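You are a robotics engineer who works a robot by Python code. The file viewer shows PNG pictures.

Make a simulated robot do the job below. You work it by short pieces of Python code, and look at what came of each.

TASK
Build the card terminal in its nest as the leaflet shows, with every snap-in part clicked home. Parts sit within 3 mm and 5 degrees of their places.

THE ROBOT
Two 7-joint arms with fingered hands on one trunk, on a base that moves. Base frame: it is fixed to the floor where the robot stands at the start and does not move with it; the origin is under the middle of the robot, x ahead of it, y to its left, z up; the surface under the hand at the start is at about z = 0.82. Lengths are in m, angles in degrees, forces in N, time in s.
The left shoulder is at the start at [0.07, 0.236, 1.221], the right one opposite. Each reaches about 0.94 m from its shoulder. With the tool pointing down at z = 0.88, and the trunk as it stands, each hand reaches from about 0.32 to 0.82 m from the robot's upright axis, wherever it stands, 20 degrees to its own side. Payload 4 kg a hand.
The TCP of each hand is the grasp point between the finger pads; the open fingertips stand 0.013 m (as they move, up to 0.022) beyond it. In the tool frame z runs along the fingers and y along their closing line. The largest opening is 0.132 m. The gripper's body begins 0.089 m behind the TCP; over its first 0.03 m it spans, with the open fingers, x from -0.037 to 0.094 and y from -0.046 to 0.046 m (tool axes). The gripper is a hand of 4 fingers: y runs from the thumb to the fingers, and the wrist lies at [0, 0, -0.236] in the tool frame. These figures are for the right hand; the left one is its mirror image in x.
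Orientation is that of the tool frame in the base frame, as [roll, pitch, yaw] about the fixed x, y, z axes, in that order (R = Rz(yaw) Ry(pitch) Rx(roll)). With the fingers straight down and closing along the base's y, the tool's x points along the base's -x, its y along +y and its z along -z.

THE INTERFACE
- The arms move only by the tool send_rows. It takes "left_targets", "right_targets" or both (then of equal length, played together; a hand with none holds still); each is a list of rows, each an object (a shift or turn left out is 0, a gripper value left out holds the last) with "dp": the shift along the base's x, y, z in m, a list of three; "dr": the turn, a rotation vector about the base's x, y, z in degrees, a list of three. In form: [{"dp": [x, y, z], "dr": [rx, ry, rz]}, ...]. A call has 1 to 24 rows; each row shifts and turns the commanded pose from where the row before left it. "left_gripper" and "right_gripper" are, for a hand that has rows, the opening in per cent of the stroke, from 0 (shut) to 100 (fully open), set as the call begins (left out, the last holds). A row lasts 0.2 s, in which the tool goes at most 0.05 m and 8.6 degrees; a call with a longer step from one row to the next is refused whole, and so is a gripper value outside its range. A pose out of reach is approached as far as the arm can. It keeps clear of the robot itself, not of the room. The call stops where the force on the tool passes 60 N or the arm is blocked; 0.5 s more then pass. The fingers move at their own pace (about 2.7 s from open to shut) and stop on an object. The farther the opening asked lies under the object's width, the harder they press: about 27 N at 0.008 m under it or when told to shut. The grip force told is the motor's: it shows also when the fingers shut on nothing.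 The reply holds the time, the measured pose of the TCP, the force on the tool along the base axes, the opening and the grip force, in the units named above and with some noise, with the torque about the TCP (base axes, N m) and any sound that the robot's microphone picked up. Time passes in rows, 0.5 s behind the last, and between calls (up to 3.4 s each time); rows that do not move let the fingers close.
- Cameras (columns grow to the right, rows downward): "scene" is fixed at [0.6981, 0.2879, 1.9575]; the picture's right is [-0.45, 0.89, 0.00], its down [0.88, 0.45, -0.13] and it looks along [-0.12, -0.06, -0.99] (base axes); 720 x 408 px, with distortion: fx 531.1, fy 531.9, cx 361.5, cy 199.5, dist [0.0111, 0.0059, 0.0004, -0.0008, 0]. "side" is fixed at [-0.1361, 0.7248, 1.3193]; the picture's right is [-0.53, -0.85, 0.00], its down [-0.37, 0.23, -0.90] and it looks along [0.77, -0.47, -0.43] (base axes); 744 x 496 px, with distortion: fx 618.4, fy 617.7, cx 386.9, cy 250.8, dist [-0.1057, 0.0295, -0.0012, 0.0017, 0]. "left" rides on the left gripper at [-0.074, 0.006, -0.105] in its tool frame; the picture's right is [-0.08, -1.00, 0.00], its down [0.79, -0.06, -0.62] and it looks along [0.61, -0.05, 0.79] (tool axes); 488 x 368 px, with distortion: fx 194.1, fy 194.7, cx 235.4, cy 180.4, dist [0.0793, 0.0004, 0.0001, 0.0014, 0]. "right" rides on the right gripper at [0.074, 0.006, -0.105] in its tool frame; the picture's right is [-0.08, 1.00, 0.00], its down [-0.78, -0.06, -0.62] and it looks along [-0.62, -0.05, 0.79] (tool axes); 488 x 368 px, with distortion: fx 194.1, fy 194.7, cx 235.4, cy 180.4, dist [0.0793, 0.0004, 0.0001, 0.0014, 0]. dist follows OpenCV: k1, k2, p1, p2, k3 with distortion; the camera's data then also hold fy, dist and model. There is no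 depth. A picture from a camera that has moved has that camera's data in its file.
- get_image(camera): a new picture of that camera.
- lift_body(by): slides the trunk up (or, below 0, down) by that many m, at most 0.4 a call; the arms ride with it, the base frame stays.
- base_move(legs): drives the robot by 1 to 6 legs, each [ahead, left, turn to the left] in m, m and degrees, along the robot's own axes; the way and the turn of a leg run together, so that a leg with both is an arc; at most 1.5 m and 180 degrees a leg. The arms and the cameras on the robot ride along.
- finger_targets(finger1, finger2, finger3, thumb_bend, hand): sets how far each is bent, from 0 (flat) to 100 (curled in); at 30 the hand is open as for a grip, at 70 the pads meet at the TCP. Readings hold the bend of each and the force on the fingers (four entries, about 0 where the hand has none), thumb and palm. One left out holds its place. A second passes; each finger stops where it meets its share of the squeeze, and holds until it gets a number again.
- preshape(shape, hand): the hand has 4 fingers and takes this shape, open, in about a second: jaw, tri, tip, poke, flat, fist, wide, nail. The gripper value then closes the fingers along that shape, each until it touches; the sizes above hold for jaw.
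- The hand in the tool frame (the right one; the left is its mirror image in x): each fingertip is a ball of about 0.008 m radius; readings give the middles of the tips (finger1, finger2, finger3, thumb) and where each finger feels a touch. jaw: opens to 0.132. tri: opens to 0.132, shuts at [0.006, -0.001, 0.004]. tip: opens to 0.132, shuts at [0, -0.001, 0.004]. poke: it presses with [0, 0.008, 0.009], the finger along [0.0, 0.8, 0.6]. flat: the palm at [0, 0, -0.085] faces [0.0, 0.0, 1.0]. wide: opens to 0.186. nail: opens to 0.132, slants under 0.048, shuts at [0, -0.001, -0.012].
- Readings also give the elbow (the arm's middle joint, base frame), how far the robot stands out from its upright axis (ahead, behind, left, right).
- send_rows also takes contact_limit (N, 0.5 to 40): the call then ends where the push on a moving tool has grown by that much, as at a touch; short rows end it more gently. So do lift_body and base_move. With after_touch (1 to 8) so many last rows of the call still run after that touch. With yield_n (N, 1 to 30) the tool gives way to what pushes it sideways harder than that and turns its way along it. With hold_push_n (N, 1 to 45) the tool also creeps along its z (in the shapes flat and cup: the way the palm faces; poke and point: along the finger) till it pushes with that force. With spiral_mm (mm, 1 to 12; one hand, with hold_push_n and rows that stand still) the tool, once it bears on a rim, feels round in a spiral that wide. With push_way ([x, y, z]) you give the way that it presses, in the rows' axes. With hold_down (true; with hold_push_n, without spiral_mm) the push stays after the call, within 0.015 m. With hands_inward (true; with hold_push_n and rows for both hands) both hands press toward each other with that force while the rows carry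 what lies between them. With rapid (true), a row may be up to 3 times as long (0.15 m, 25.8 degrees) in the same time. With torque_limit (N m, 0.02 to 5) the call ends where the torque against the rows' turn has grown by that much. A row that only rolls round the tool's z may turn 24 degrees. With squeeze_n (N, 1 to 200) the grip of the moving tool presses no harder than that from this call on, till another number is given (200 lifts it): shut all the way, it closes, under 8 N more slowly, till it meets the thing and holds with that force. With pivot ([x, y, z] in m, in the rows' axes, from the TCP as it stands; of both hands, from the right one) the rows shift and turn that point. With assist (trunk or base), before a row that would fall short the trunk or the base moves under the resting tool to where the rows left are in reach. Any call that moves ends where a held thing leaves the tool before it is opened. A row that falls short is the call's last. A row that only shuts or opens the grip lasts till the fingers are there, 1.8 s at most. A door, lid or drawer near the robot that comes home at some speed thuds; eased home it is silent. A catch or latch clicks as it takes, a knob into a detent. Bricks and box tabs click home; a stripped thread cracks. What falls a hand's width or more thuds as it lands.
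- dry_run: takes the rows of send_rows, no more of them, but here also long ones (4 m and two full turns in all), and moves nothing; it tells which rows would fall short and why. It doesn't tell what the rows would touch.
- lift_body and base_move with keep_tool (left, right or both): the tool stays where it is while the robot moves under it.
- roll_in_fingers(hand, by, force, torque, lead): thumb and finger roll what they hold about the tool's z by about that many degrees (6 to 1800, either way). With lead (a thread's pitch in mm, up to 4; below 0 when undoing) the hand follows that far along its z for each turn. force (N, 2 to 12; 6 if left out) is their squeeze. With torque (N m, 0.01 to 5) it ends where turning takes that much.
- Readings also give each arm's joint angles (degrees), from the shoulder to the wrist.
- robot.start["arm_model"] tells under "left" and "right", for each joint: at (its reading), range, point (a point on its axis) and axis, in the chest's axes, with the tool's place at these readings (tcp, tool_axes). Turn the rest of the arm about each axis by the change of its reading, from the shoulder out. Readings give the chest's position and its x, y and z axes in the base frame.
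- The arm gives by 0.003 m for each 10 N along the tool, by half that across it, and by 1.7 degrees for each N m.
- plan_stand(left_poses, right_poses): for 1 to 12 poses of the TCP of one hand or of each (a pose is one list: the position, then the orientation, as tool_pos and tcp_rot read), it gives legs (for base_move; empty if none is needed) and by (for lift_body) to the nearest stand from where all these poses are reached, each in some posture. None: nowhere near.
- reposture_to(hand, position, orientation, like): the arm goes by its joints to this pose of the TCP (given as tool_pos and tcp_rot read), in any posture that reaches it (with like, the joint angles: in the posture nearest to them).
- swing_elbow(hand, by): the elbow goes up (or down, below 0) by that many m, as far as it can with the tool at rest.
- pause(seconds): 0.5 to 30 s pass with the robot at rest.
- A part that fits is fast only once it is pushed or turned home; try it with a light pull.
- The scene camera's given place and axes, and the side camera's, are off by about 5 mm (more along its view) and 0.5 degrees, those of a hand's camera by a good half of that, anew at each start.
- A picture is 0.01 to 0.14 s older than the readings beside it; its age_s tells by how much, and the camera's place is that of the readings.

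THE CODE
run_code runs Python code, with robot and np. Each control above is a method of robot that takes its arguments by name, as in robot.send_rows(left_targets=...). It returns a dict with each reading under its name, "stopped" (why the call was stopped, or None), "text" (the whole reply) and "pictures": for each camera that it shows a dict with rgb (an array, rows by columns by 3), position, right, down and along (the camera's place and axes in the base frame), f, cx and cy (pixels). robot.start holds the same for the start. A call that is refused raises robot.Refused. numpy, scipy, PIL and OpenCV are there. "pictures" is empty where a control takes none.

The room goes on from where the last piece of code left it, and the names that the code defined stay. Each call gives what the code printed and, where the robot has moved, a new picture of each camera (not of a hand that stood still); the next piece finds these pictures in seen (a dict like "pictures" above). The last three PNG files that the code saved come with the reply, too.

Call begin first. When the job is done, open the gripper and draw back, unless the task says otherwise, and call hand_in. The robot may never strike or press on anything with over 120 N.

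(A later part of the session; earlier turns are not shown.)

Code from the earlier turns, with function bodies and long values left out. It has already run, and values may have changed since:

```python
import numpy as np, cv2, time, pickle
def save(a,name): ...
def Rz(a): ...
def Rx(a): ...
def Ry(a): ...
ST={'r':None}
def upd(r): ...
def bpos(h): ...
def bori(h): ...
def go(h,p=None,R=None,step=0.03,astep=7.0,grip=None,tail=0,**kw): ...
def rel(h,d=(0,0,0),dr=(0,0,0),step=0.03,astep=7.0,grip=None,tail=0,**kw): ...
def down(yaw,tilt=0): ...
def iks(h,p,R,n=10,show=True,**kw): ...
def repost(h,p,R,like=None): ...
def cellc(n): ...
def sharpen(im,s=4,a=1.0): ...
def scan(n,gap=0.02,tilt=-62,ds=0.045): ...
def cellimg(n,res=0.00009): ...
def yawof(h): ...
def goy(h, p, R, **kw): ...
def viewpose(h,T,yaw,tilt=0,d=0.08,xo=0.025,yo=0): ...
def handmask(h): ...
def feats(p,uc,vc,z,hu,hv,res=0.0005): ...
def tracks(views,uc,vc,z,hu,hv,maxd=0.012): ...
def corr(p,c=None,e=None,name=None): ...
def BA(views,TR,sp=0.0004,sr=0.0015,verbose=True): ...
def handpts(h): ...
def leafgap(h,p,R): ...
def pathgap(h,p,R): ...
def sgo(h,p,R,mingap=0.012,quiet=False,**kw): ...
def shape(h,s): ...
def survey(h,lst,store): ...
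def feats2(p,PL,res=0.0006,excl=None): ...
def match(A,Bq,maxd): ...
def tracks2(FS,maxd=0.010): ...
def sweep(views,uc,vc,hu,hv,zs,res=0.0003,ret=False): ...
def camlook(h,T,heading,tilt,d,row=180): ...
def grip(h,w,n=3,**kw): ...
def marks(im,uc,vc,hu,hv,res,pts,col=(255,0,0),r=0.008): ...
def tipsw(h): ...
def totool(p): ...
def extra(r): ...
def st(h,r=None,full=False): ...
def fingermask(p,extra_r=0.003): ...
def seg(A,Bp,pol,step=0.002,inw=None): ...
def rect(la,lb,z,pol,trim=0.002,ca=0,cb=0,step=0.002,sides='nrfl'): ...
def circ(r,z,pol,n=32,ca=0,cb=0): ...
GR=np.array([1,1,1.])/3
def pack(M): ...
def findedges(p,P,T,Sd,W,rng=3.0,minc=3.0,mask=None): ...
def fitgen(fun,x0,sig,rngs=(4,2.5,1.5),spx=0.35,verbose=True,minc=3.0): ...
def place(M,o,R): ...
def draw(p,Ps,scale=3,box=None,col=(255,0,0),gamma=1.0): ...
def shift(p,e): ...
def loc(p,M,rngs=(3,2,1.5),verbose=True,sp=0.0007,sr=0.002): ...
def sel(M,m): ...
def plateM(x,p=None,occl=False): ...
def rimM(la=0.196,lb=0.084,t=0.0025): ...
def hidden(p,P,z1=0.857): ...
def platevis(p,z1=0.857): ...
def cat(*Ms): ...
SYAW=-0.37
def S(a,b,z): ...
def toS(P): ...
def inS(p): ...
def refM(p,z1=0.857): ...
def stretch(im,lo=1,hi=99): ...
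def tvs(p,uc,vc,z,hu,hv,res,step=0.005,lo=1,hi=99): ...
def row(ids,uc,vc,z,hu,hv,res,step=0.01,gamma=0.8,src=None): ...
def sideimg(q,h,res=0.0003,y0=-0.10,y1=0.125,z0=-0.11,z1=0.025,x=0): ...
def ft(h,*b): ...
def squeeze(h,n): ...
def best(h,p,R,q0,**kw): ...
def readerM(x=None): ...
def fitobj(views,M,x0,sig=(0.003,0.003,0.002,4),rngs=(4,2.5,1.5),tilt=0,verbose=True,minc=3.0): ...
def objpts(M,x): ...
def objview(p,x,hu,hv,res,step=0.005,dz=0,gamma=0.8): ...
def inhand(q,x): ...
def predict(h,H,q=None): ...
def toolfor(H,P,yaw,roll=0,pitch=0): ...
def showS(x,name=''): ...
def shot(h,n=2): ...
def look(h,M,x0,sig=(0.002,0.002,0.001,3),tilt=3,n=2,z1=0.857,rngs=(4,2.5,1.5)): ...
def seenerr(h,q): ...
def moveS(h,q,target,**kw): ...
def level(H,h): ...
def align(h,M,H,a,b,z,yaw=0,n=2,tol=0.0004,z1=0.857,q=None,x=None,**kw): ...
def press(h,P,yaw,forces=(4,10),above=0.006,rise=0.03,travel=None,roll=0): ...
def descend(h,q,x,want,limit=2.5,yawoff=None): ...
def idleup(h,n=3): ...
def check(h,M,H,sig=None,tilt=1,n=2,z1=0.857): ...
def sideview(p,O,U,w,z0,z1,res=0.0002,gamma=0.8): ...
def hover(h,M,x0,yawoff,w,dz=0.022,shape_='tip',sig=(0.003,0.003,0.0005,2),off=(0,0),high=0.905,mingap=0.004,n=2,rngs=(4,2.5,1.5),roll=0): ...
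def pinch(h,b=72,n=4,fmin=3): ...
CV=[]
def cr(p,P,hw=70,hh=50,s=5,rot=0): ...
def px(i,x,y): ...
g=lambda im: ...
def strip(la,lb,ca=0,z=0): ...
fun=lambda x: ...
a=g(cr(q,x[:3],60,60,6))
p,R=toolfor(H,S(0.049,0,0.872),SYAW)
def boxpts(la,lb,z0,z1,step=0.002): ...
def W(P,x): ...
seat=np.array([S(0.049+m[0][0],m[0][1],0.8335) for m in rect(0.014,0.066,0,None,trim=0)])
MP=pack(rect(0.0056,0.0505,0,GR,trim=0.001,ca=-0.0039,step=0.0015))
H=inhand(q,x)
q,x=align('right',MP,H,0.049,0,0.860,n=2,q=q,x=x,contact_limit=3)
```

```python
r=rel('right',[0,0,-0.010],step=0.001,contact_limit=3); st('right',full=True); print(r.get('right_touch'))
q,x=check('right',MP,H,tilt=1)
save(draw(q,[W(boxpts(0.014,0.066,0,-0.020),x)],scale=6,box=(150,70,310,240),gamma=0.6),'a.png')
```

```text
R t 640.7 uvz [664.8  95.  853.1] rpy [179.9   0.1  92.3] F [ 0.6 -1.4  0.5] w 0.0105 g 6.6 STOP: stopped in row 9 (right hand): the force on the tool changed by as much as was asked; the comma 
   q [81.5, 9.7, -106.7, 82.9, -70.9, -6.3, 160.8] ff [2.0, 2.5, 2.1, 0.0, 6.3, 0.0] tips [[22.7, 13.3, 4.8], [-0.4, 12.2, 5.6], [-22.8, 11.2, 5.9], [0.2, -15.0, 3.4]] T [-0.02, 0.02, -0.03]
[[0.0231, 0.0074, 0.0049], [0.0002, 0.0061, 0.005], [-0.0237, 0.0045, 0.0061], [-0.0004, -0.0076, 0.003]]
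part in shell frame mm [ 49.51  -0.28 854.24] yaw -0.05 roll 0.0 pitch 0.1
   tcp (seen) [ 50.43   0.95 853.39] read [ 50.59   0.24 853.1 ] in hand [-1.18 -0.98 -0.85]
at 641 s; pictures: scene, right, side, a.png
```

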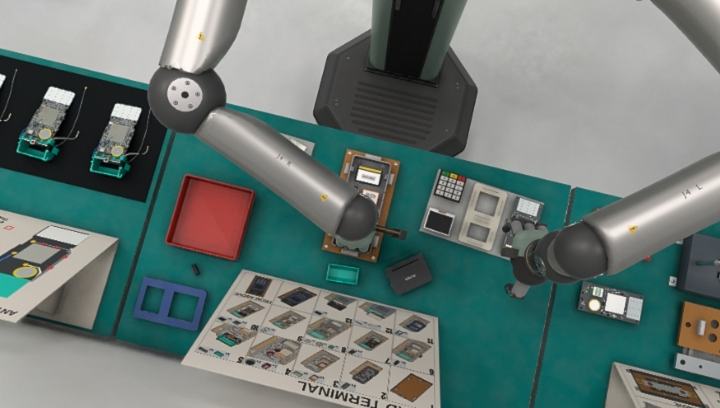

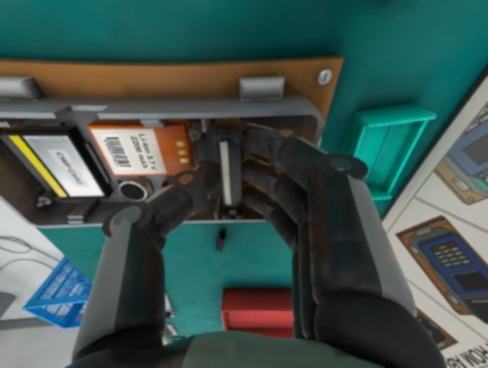

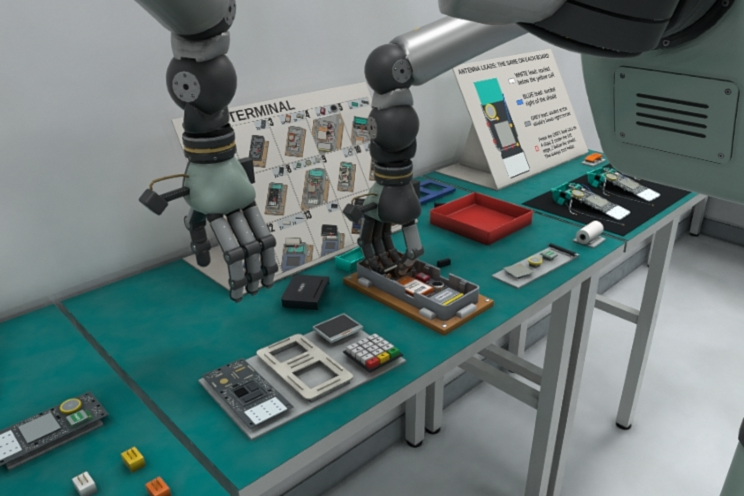

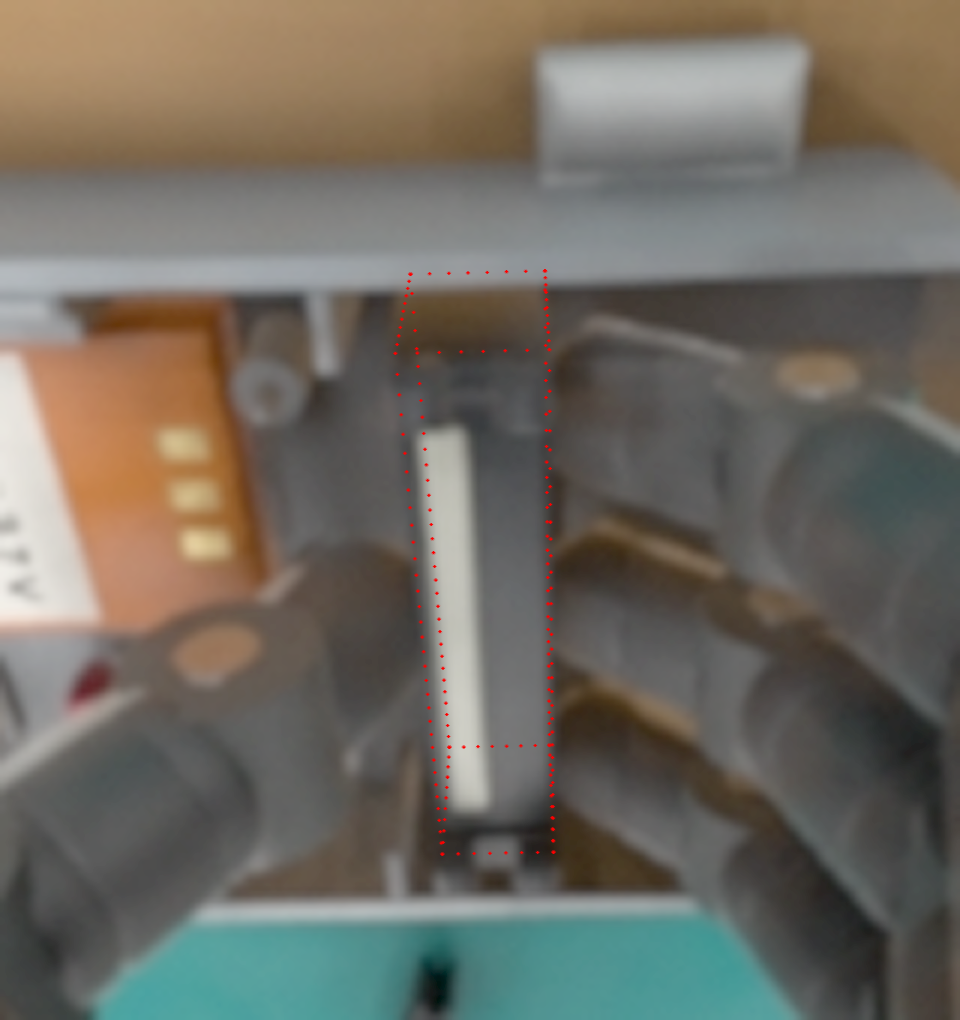

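```python
grip('right',0.017,n=4); squeeze('right',200); st('right',full=True)
rel('right',[0,0,0.035],step=0.005)
q,x=look('right',MP,x[:4],sig=(0.002,0.002,0.001,2),tilt=0)
rel('right',[0,0,0.01]); shape('right','poke'); upd(robot.pause(seconds=0.6))
press('right',S(0.0485,0,0.8535),92)
q,x=look('right',MP,x[:4],sig=(0.002,0.002,0.001,2),tilt=0)
save(draw(q,[W(boxpts(0.014,0.066,0,-0.020),x)],scale=6,box=(150,60,310,200),gamma=0.6),'a.png')
```

```text
R t 642.5 uvz [664.7  95.2 853. ] rpy [179.9   0.1  92.4] F [ 0.2 -0.6  0.3] w 0.0167 g 0.1  
   q [81.4, 9.6, -106.7, 82.8, -70.9, -6.3, 160.8] ff [0.0, 0.0, 0.0, 0.0, 0.1, 0.0] tips [[22.6, 16.0, 5.0], [0.2, 15.9, 4.5], [-22.6, 16.4, 4.7], [0.2, -18.5, 4.1]] T [-0.02, 0.01, -0.01]
part in shell frame mm [ 49.27   0.49 853.95] yaw 0.33 roll 0.0 pitch -0.0
   tcp (seen) [ 50.36   1.17 888.62] read [ 50.29   0.72 887.8 ]
R t 651.3 uvz [662.7  93.6 866.9] rpy [179.8  -0.4  91.9] F [-0.2 -0.5 -0.3] w 0.0002 g 0.1 STOP: stopped in row 9 (right hand): the force on the tool changed by as much as was asked; the comma ['heard: snap']
   thumb low point z 853.4 heard ['heard: snap']
part in shell frame mm [ 49.58   0.13 853.95] yaw 0.28 roll 0.0 pitch 0.0
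   tcp (seen) [ 47.87  -0.61 896.92] read [ 48.27  -1.38 897.4 ]
at 652 s; pictures: scene, right, side, a.png
```

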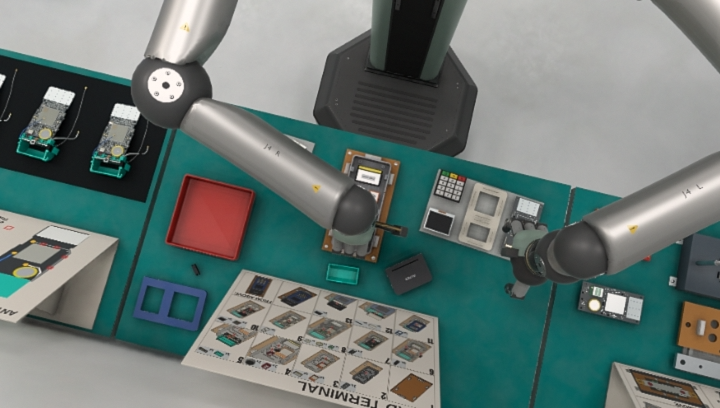

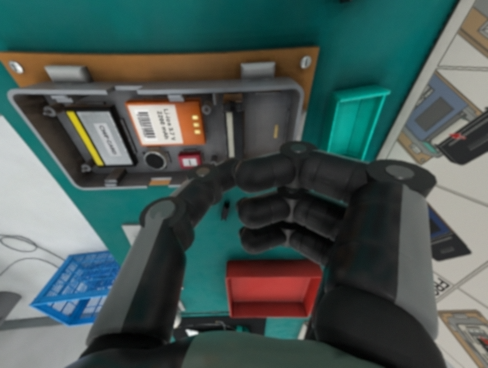

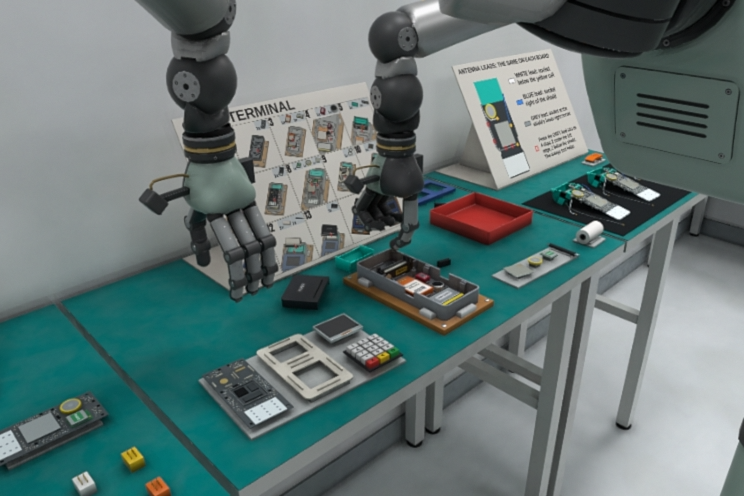

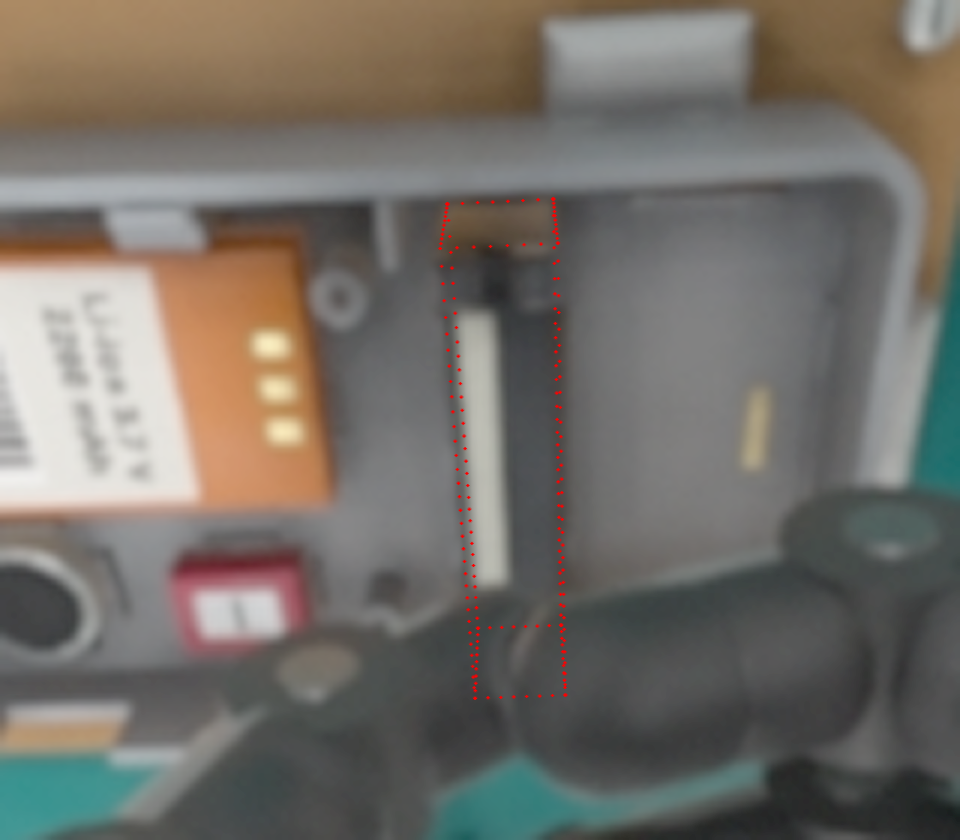

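```python
rel('right',[0,0,0.03]); sgo('right',[0.66,-0.20,0.97],down(150),astep=8); shape('right','jaw')
GN=np.array([0,0.6,0.4])
def cradleM(t=0.0026,tw=0.002,lb=0.064,la=0.034,zw=-0.004):
    o=[]
    for s in (-1,1):
        o+=rect(la,t,0,GN,trim=0.002,cb=s*(lb-t)/2,sides='rl')
        o+=rect(tw,lb-0.008,zw,GN,trim=0.002,ca=s*(la-tw)/2,sides='nf')
    return pack(o)
MC=cradleM()
xC=fitobj(CV,MC,[0.7642,0.0907,0.842,4.5],sig=(0.002,0.002,0.001,2),rngs=(2,1.5,1.2))
sgo('left',[0.70,0.25,0.94],down(-40),astep=8,quiet=True)
q,x=hover('left',MC,xC,0,0.076,dz=0.024,shape_='tip',rngs=(2.5,1.5,1.2))
st('left',full=True)
save(draw(q,objpts(MC,x),scale=5,box=(130,90,330,230),gamma=0.7),'a.png')
```

```text
R t 656.4 uvz [ 658.5 -200.2  971.2] rpy [-179.6    0.2  150.2] F [ 0.2  0.3 -1.2] w 0.0002 g 0.0  
  fit n 821 inl 0.89 med 0.25
  obj mm [764.05  90.95 842.21] yaw,roll,pitch [ 4.6 -0.   0. ] sd [0.06 0.06 0.11] [0.14 0.   0.  ]
L t 666.2 uvz [763.8  91.9 865.7] rpy [180.    0.    4.4] F [ 0.9 -0.7  0.1] w 0.0766 g 0.1  
  fit n 171 inl 0.96 med 0.14
  obj mm [763.85  89.93 841.97] yaw,roll,pitch [ 4.56 -0.   -0.  ] sd [0.15 0.1  0.26] [0.21 0.   0.  ]
   part in tool [-0.24  2.43 23.68] tips [[-23.0, 101.6, -11.0], [-0.3, 45.6, 4.5], [23.4, 103.5, -13.1], [-0.2, -48.8, 4.5]]
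L t 666.2 uvz [763.8  91.9 865.7] rpy [180.    0.    4.4] F [ 0.9 -0.7  0.1] w 0.0766 g 0.1  
   q [81.5, -5.1, -109.3, 47.4, -70.4, 5.9, 59.5] ff [0.0, 0.1, 0.1, 0.1, 0.1, 0.0] tips [[-23.0, 101.6, -11.0], [-0.3, 45.6, 4.5], [23.4, 103.5, -13.1], [-0.2, -48.8, 4.5]] T [-0.01, 0.0, -0.01]
at 666 s; pictures: scene, right, left, side, a.png
```

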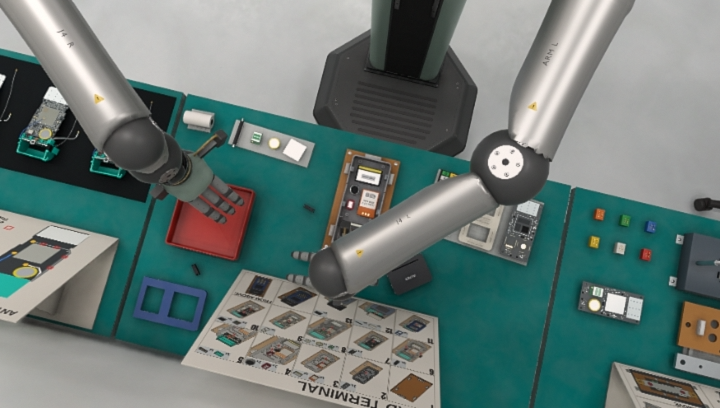

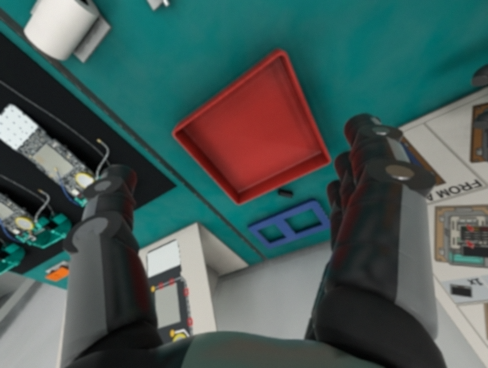

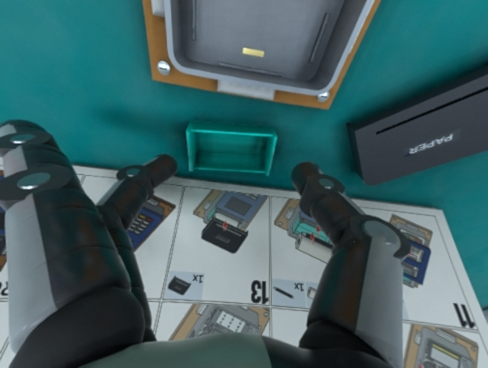

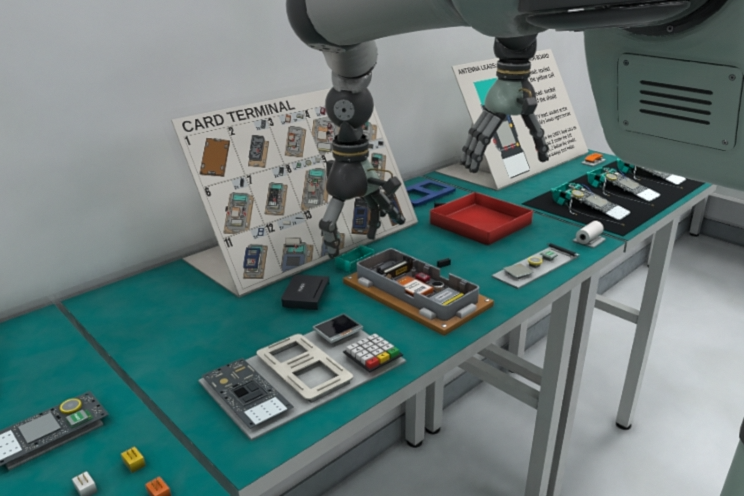

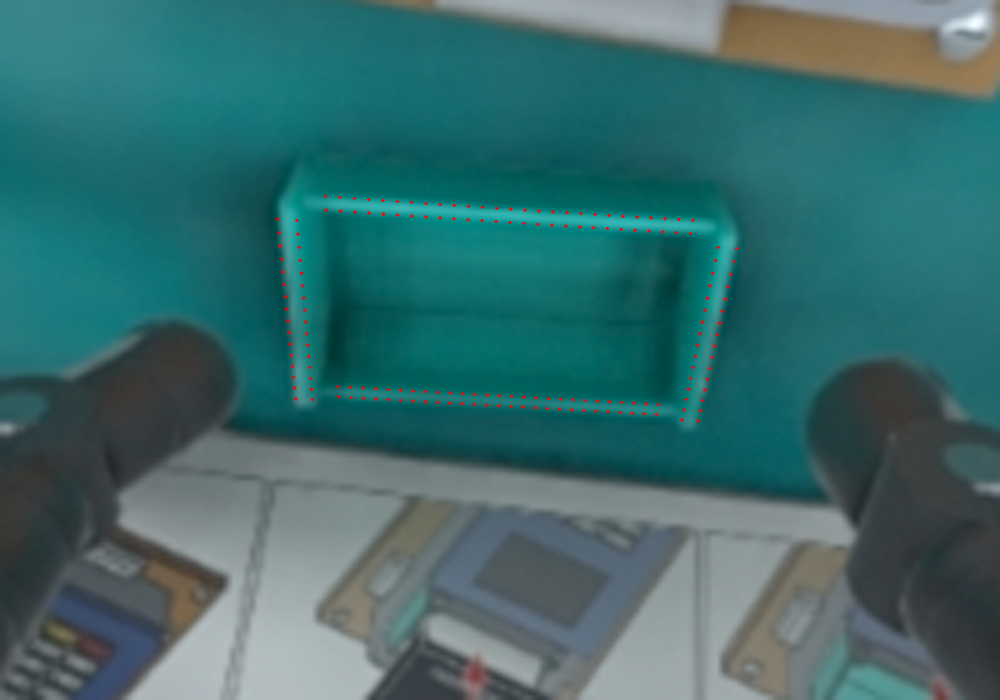

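```python
descend('left',q,x,[0,0,-0.0005])
q=shot('left',2); x=fitobj([q],MC,x[:4],sig=(0.002,0.002,0.0003,2),rngs=(2.5,1.5,1.2)); print((inhand(q,x)[0]*1000).round(1))
grip('left',0.052,n=5,squeeze_n=6); st('left',full=True); print(ST['r']['left_touch'])
q=shot('left',2); x=fitobj([q],MC,x[:4],sig=(0.002,0.002,0.0003,2),rngs=(2.5,1.5,1.2)); H=inhand(q,x); print((H[0]*1000).round(1))
rel('left',[0,0,0.010],step=0.003); st('left',full=True)
q=shot('left',2); x=fitobj([q],MC,predict('left',H,q),sig=(0.002,0.002,0.0005,2),tilt=3,rngs=(2.5,1.5,1.2)); print((inhand(q,x)[0]*1000).round(1))
save(draw(q,objpts(MC,x),scale=5,box=(130,90,330,230),gamma=0.7),'a.png')
```

```text
L t 669.2 uvz [762.5  89.6 841.8] rpy [180.    0.    4.3] F [-0.2  1.  -0.8] w 0.0766 g 0.1  
  fit n 158 inl 0.90 med 0.19
  obj mm [763.61  90.08 842.  ] yaw,roll,pitch [ 4.59  0.   -0.  ] sd [0.14 0.1  0.2 ] [0.2 0.  0. ]
[ 0.6 -0.1 -0.2]
L t 671.2 uvz [762.7  89.3 841.8] rpy [180.    0.    4.3] F [-0.1  1.  -0.4] w 0.0593 g 6.0  
   q [78.9, -7.5, -111.0, 42.3, -68.5, 6.5, 57.6] ff [0.0, 5.8, 0.0, 0.1, 5.9, 0.0] tips [[-22.3, 87.5, -0.3], [-0.3, 36.1, 4.2], [22.6, 85.4, 0.7], [-0.1, -40.5, 3.1]] T [0.0, 0.01, -0.03]
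[None, [-0.0004, 0.0289, 0.0056], None, [0.0003, -0.0343, 0.0041]]
  fit n 118 inl 0.97 med 0.20
  obj mm [763.76  90.15 842.37] yaw,roll,pitch [ 4.21  0.   -0.  ] sd [0.17 0.36 0.24] [0.23 0.   0.  ]
[ 0.6 -0.3 -0.5]
L t 672.3 uvz [764.3  88.8 851.7] rpy [180.    0.    4.3] F [-0.3 -0.  -0.1] w 0.0593 g 6.0  
   q [81.3, -6.7, -112.8, 45.8, -68.0, 8.4, 60.4] ff [0.1, 5.8, 0.0, 0.0, 5.7, 0.1] tips [[-23.1, 83.9, 2.0], [-0.3, 36.1, 4.2], [23.1, 79.7, 3.3], [-0.1, -40.5, 3.1]] T [0.02, 0.02, -0.01]
  fit n 116 inl 0.97 med 0.11
  obj mm [764.62  89.8  852.14] yaw,roll,pitch [ 4.51  0.58 -0.69] sd [0.3  0.4  0.48] [0.77 1.13 0.48]
[ 0.5 -0.2 -0.5]
at 672 s; pictures: scene, left, side, a.png
```

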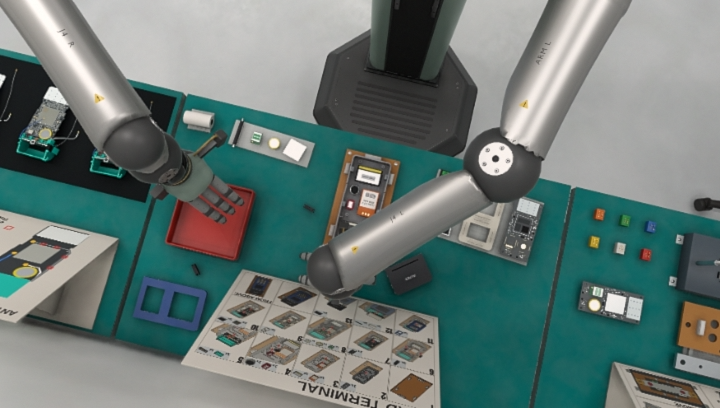

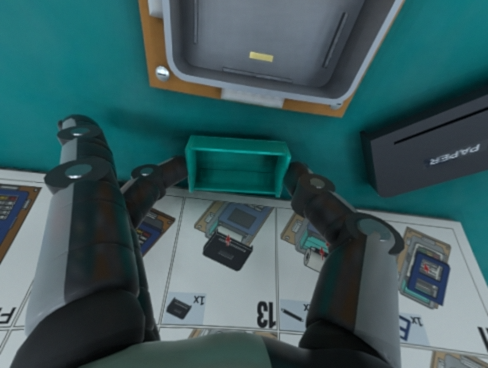

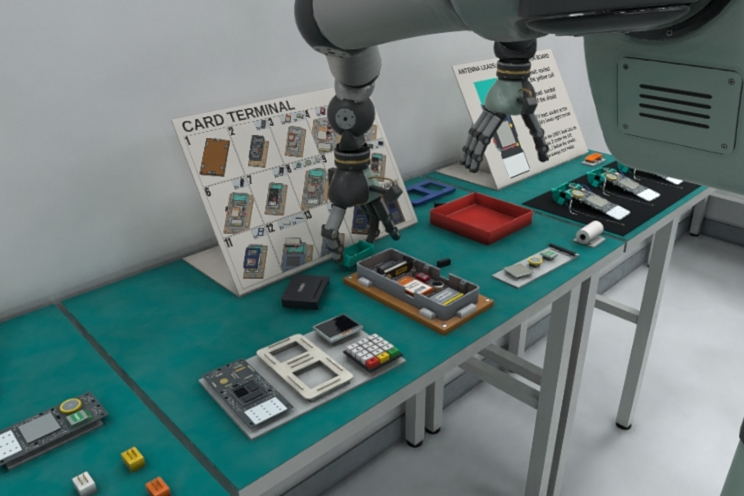

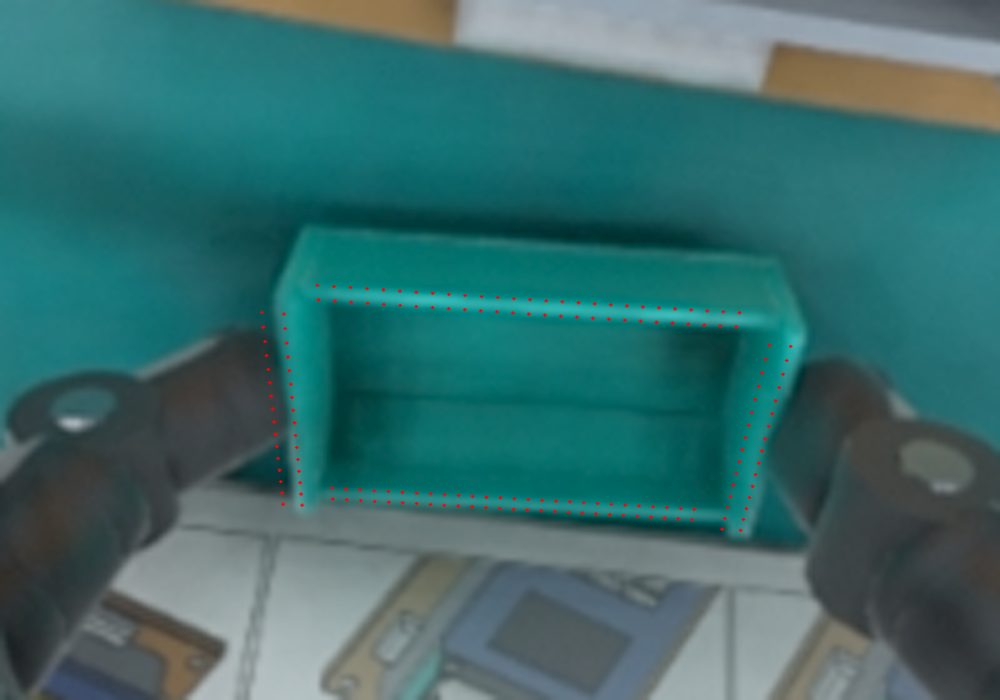

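```python
def nomask(q):
    q=dict(q); m=np.full(q['rgb'].shape[:2],255,np.uint8); m[:2]=0;m[-2:]=0;m[:,:2]=0;m[:,-2:]=0; q['fm']=m; return q
def check(h,M,H,sig=None,tilt=1,n=2,z1=0.857,nm=False,rngs=(3,2,1.5)):
    q=shot(h,n); q=loc(q,refM(q,z1),verbose=False)
    sig=sig or ((0.002,0.002,0.0003,0.001) if len(M[0])<=48 else (0.002,0.002,0.0005,2))
    x=fitobj([nomask(q) if (nm or NM[0]) else q],M,predict(h,H,q),sig=sig,tilt=tilt,verbose=False,rngs=rngs); showS(x,'part')
    print('   tcp (seen)',(toS(q['tcp'])*1000).round(2),'read',(toS(bpos(h))*1000).round(2),'in hand',(inhand(q,x)[0]*1000).round(2))
    return q,x
NM=[True]
x=fitobj([nomask(q)],MC,x[:4]+[0,0.0017,0,0],sig=(0.002,0.002,0.0005,2),tilt=3,rngs=(2.5,1.5,1.2)); H=inhand(q,x); print((H[0]*1000).round(1))
rel('left',[0,0,0.045],step=0.01); st('left',full=True)
p,R=toolfor(H,S(0.076,0,0.895),SYAW); sgo('left',p,R,step=0.012)
p,R=toolfor(H,S(0.076,0,0.884),SYAW); sgo('left',p,R,step=0.006); st('left',full=True)
q,x=check('left',MC,H,tilt=3,rngs=(2.5,1.5,1.2))
save(draw(q,[objpts(MC,x),W(boxpts(0.034,0.064,0,-0.022),x)],scale=5,box=(130,60,330,230),gamma=0.7),'a.png')
```

```text
fit n 151 inl 0.96 med 0.14
  obj mm [764.66  91.5  851.87] yaw,roll,pitch [ 4.37  0.38 -0.92] sd [0.18 0.15 0.27] [0.44 0.69 0.37]
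[ 0.7 -1.9 -0.2]
L t 673.7 uvz [762.9  89.5 897.4] rpy [180.    0.    4.4] F [ 0.1 -0.4  0.3] w 0.0592 g 5.7  
   q [85.7, -3.8, -109.2, 52.4, -72.1, 7.8, 62.7] ff [0.0, 6.0, 0.1, 0.0, 6.0, 0.0] tips [[-23.1, 83.9, 2.0], [-0.3, 36.1, 4.2], [23.1, 79.7, 3.3], [-0.1, -40.5, 3.1]] T [-0.03, 0.01, -0.03]
L t 675.7 uvz [690.4  93.  894.5] rpy [179.7   0.9   0. ] F [-0.5  0.2  0.3] w 0.0592 g 6.2  
L t 676.3 uvz [687.9  92.7 883.5] rpy [179.8   0.9  -0.4] F [-0.3 -0.5 -0.2] w 0.0592 g 6.5  
L t 676.3 uvz [687.9  92.7 883.5] rpy [179.8   0.9  -0.4] F [-0.3 -0.5 -0.2] w 0.0592 g 6.5  
   q [87.0, 3.5, -110.3, 75.9, -69.4, 2.8, 72.9] ff [0.0, 5.9, 0.0, 0.1, 5.9, 0.1] tips [[-23.1, 83.9, 2.0], [-0.3, 36.1, 4.2], [23.1, 79.7, 3.3], [-0.1, -40.5, 3.1]] T [0.0, 0.03, -0.01]
part in shell frame mm [ 75.36  -0.29 883.69] yaw -0.18 roll 0.0 pitch -0.5
   tcp (seen) [ 74.78  -2.21 883.36] read [ 73.7   -1.88 883.5 ] in hand [ 0.57 -1.92 -0.34]
at 676 s; pictures: scene, left, side, a.png
```

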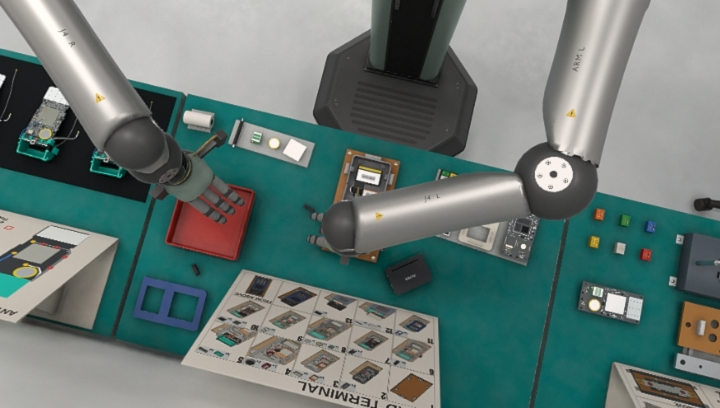

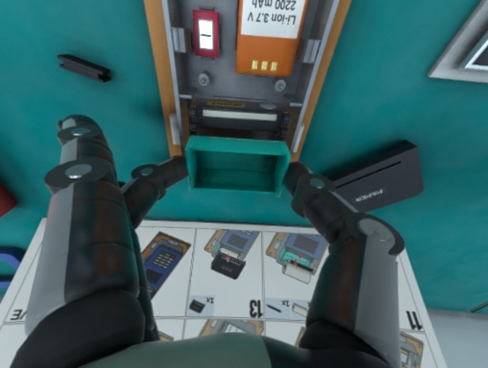

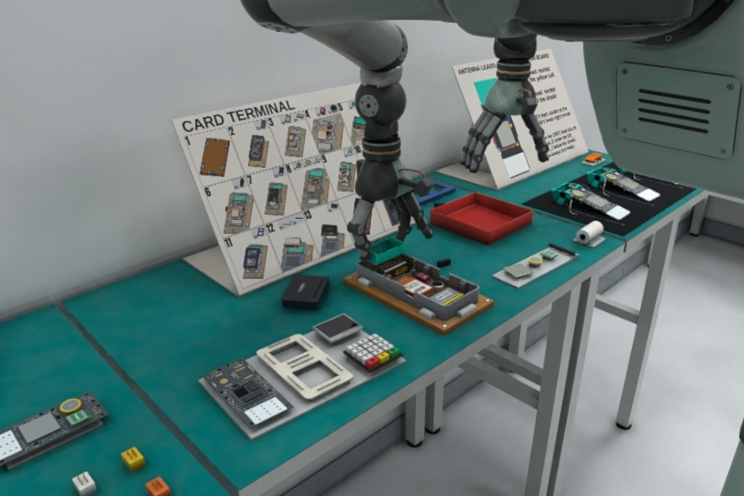

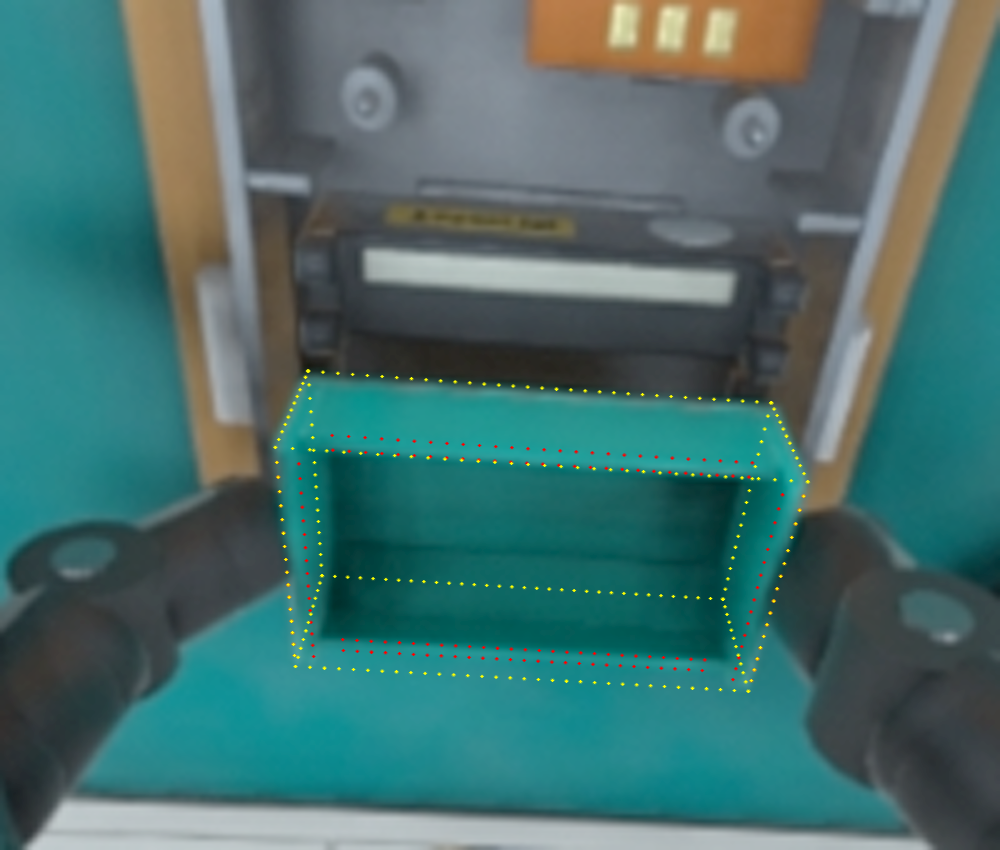

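```python
rel('left',[0,0,0],(0,-0.6,0),tail=1)
H=(H[0],bori('left').T@Rz(x[3]))
q,x=align('left',MC,H,0.076,0,0.877,n=1,contact_limit=2.5)
q,x=align('left',MC,H,0.076,0,0.8725,n=2,q=q,x=x,contact_limit=2.5)
print(toS(tipsw('left'))*1000)
save(draw(q,[objpts(MC,x),W(boxpts(0.034,0.064,0,-0.022),x)],scale=5,box=(130,60,330,230),gamma=0.7),'a.png')
```

```text
part in shell frame mm [ 74.82  -0.1  884.13] yaw -0.03 roll -0.1 pitch -0.9
   tcp (seen) [ 74.25  -1.97 883.77] read [ 73.33  -1.7  883.9 ] in hand [ 0.57 -1.87 -0.38]
part in shell frame mm [ 75.44  -0.07 876.82] yaw 0.09 roll 0.0 pitch -0.8
   tcp (seen) [ 74.8   -1.93 876.54] read [ 75.21  -1.1  876.5 ] in hand [ 0.64 -1.86 -0.29]
part in shell frame mm [ 76.67  -0.34 872.51] yaw -0.07 roll -0.1 pitch -0.7
   tcp (seen) [ 75.98  -2.22 872.27] read [ 75.27  -2.65 872.3 ] in hand [ 0.68 -1.88 -0.26]
part in shell frame mm [ 76.15   0.4  872.7 ] yaw -0.08 roll -0.0 pitch -0.7
   tcp (seen) [ 75.47  -1.47 872.47] read [ 75.1   -1.59 873.8 ] in hand [ 0.68 -1.87 -0.25]
[[ 51.6527 -85.4113 872.7339]
 [ 74.6206 -37.7242 869.918 ]
 [ 97.8558 -81.4083 870.9941]
 [ 75.1319  38.8811 870.3477]]
at 679 s; pictures: scene, left, side, a.png
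```

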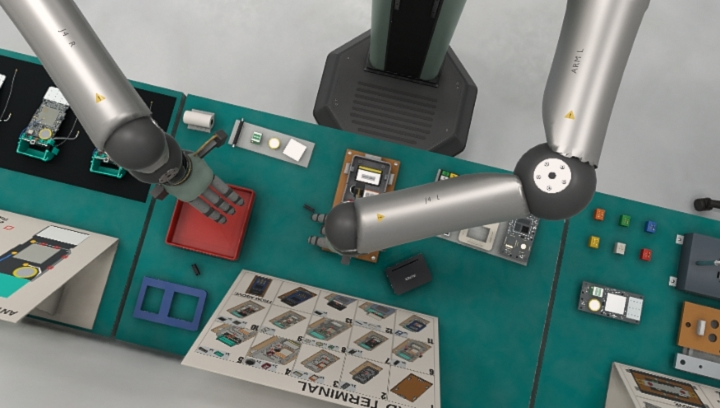

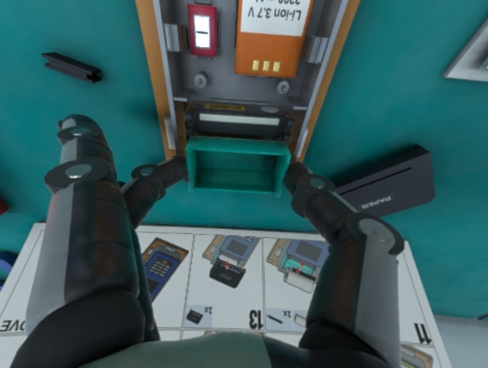

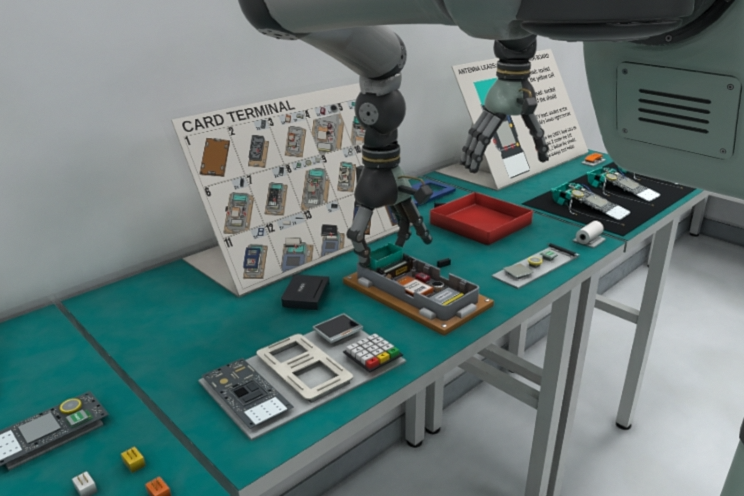

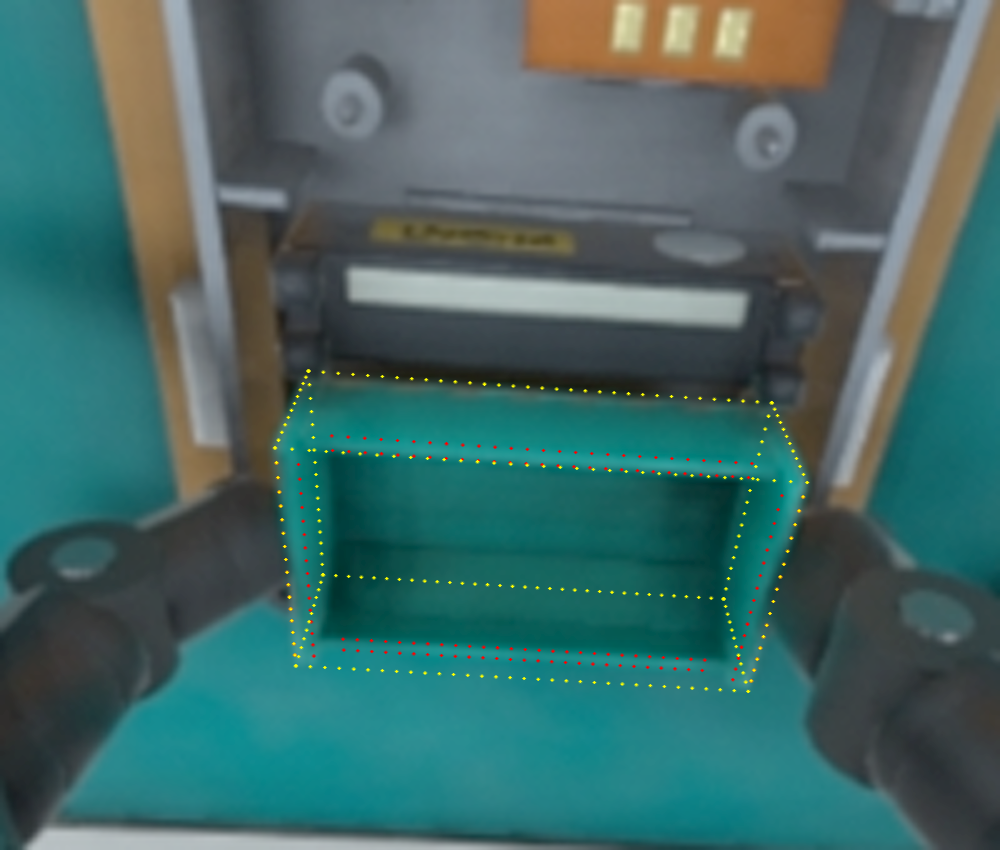

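```python
r=rel('left',[-0.0004,-0.0003,-0.0022],step=0.001,contact_limit=1.5); st('left')
q,x=check('left',MC,H,tilt=1,rngs=(2.5,1.5,1.2))
d=S(0.0758,0,0)-x[:3]; d[2]=0
if np.abs(d).max()>0.0006:
    rel('left',d,tail=1); q,x=check('left',MC,H,tilt=1,rngs=(2.5,1.5,1.2))
grip('left',0.068,n=4); st('left'); squeeze('left',200)
rel('left',[0,0,0.012],step=0.004)
q,x=look('left',MC,[*S(0.076,0,0.856),SYAW],sig=(0.002,0.002,0.002,2),tilt=4,rngs=(3,2,1.5))
save(draw(q,[objpts(MC,x)],scale=5,box=(130,40,330,210),gamma=0.7),'a.png')
```

```text
L t 680.2 uvz [690.3  93.3 870.6] rpy [179.5   0.5  -0.6] F [ 0.2 -0.1  0.2] w 0.0592 g 6.3  
part in shell frame mm [ 77.6    0.47 870.57] yaw -0.01 roll -0.1 pitch -0.7
   tcp (seen) [ 76.89  -1.4  870.34] read [ 76.09  -1.3  870.6 ] in hand [ 0.71 -1.87 -0.24]
part in shell frame mm [ 72.02  -0.27 870.38] yaw -0.09 roll -0.1 pitch -0.6
   tcp (seen) [ 71.31  -2.13 870.17] read [ 73.53  -1.74 869.1 ] in hand [ 0.71 -1.86 -0.24]
L t 682.7 uvz [687.7  92.9 869.1] rpy [179.5   0.5  -0.6] F [-0.  -1.3  0.1] w 0.0682 g 0.0  
part in shell frame mm [ 75.74  -0.31 856.46] yaw 0.18 roll 0.2 pitch 6.5
   tcp (seen) [ 74.24  -2.34 882.82] read [ 73.8   -2.32 882.9 ]
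at 684 s; pictures: scene, left, side, a.png
```

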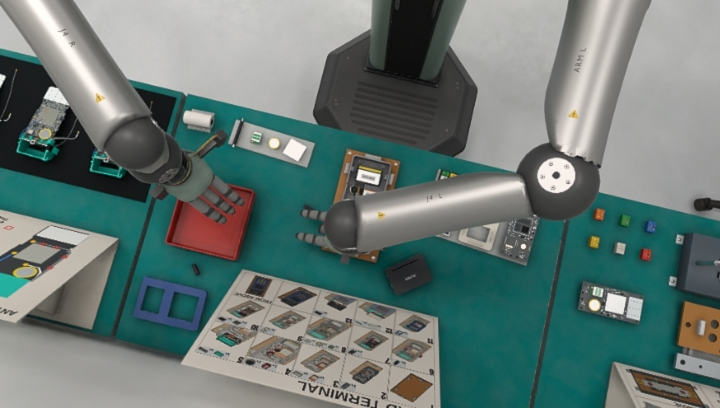

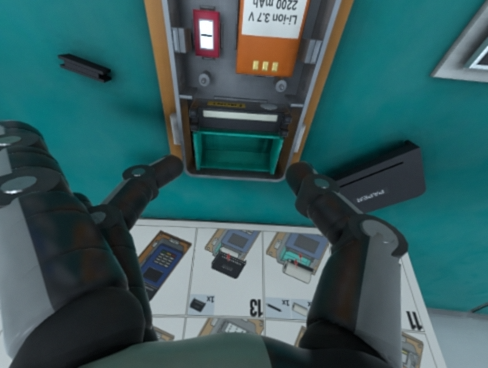

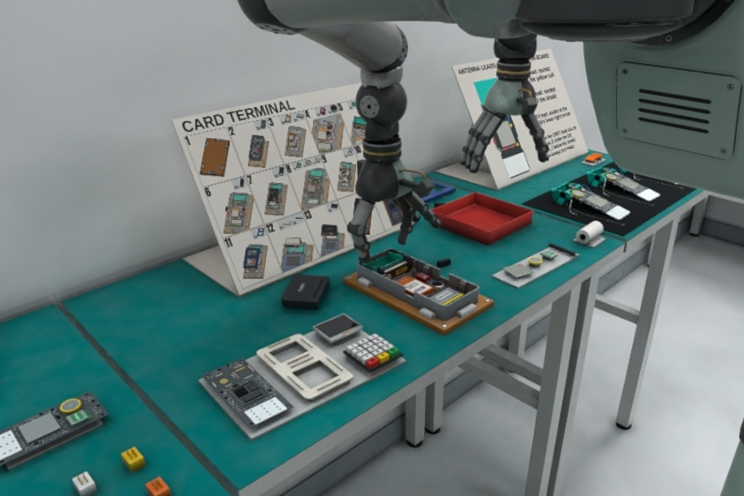

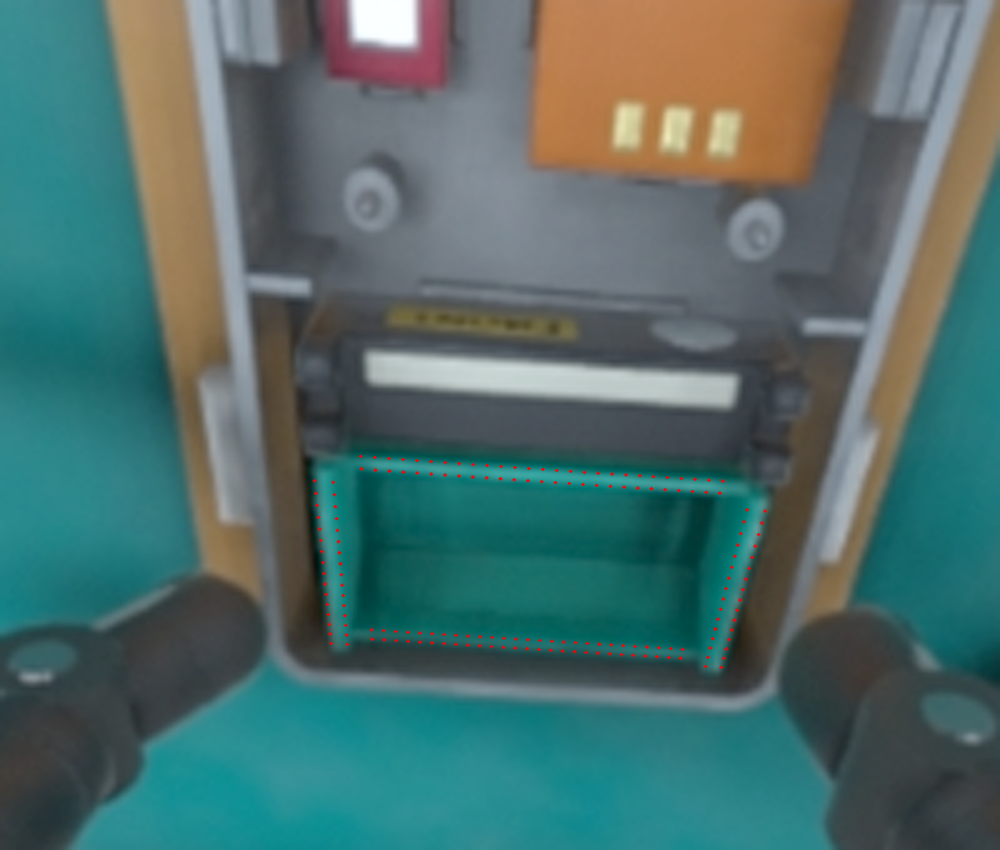

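```python
rel('left',[0,0,0.02],step=0.01); shape('left','poke'); upd(robot.pause(seconds=0.6)); st('left',full=True)
t=np.array(ST['r']['left_fingertips'][3]); R=down(0)
sgo('left',S(0.078,0,0.875)-R@t,R,step=0.01)
r=go('left',S(0.078,0,0.852)-R@t,R,step=0.003,contact_limit=1.5); st('left'); print(toS(tipsw('left')[3])*1000)
r=rel('left',[0.0065,0,0],step=0.001,contact_limit=2.0); st('left'); print(toS(tipsw('left')[3])*1000)
rel('left',[-0.004,0,0],step=0.002); rel('left',[0,0,0.04],step=0.01)
rel('left',[0.02,0,0])
q,x=look('left',MC,[*S(0.076,0,0.856),SYAW],sig=(0.002,0.002,0.002,2),tilt=4,rngs=(3,2,1.5))
save(draw(q,[objpts(MC,x)],scale=5,box=(130,20,330,190),gamma=0.7),'a.png')
```

```text
L t 687.2 uvz [686.9  92.9 903. ] rpy [179.5   0.4  -0.6] F [-0.6  0.6  0.9] w 0.0 g 0.1  
   q [88.4, 4.9, -108.4, 78.8, -71.0, 2.3, 74.1] ff [0.0, 0.1, 0.0, 0.1, 0.0, 0.0] tips [[-24.0, 11.2, -33.4], [-0.2, 11.5, -33.3], [22.4, 11.8, -33.0], [-0.1, -0.4, 2.8]] T [-0.04, -0.01, 0.0]
L t 688.2 uvz [691.8  93.9 877.5] rpy [179.8   0.3   0.1] F [ 0.4  0.4 -0.7] w 0.0 g 0.1  
L t 690.3 uvz [694.8  93.  854.4] rpy [180.   -0.2   0. ] F [0.  0.6 0. ] w 0.0 g 0.0  
[ 80.5607  -1.1324 851.5997]
L t 692.2 uvz [698.1  93.3 854.2] rpy [179.9  -0.2   0. ] F [-0.4  1.3 -0.3] w 0.0 g 0.0 STOP: stopped in row 7 (left hand): the force on the tool changed by as much as was asked; the comman 
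[ 83.8059  -0.8563 851.399 ]
part in shell frame mm [ 76.08  -0.15 854.82] yaw -0.07 roll 0.1 pitch -1.3
   tcp (seen) [101.    -0.67 894.64] read [101.06  -2.01 894.6 ]
at 695 s; pictures: scene, left, side, a.png
```

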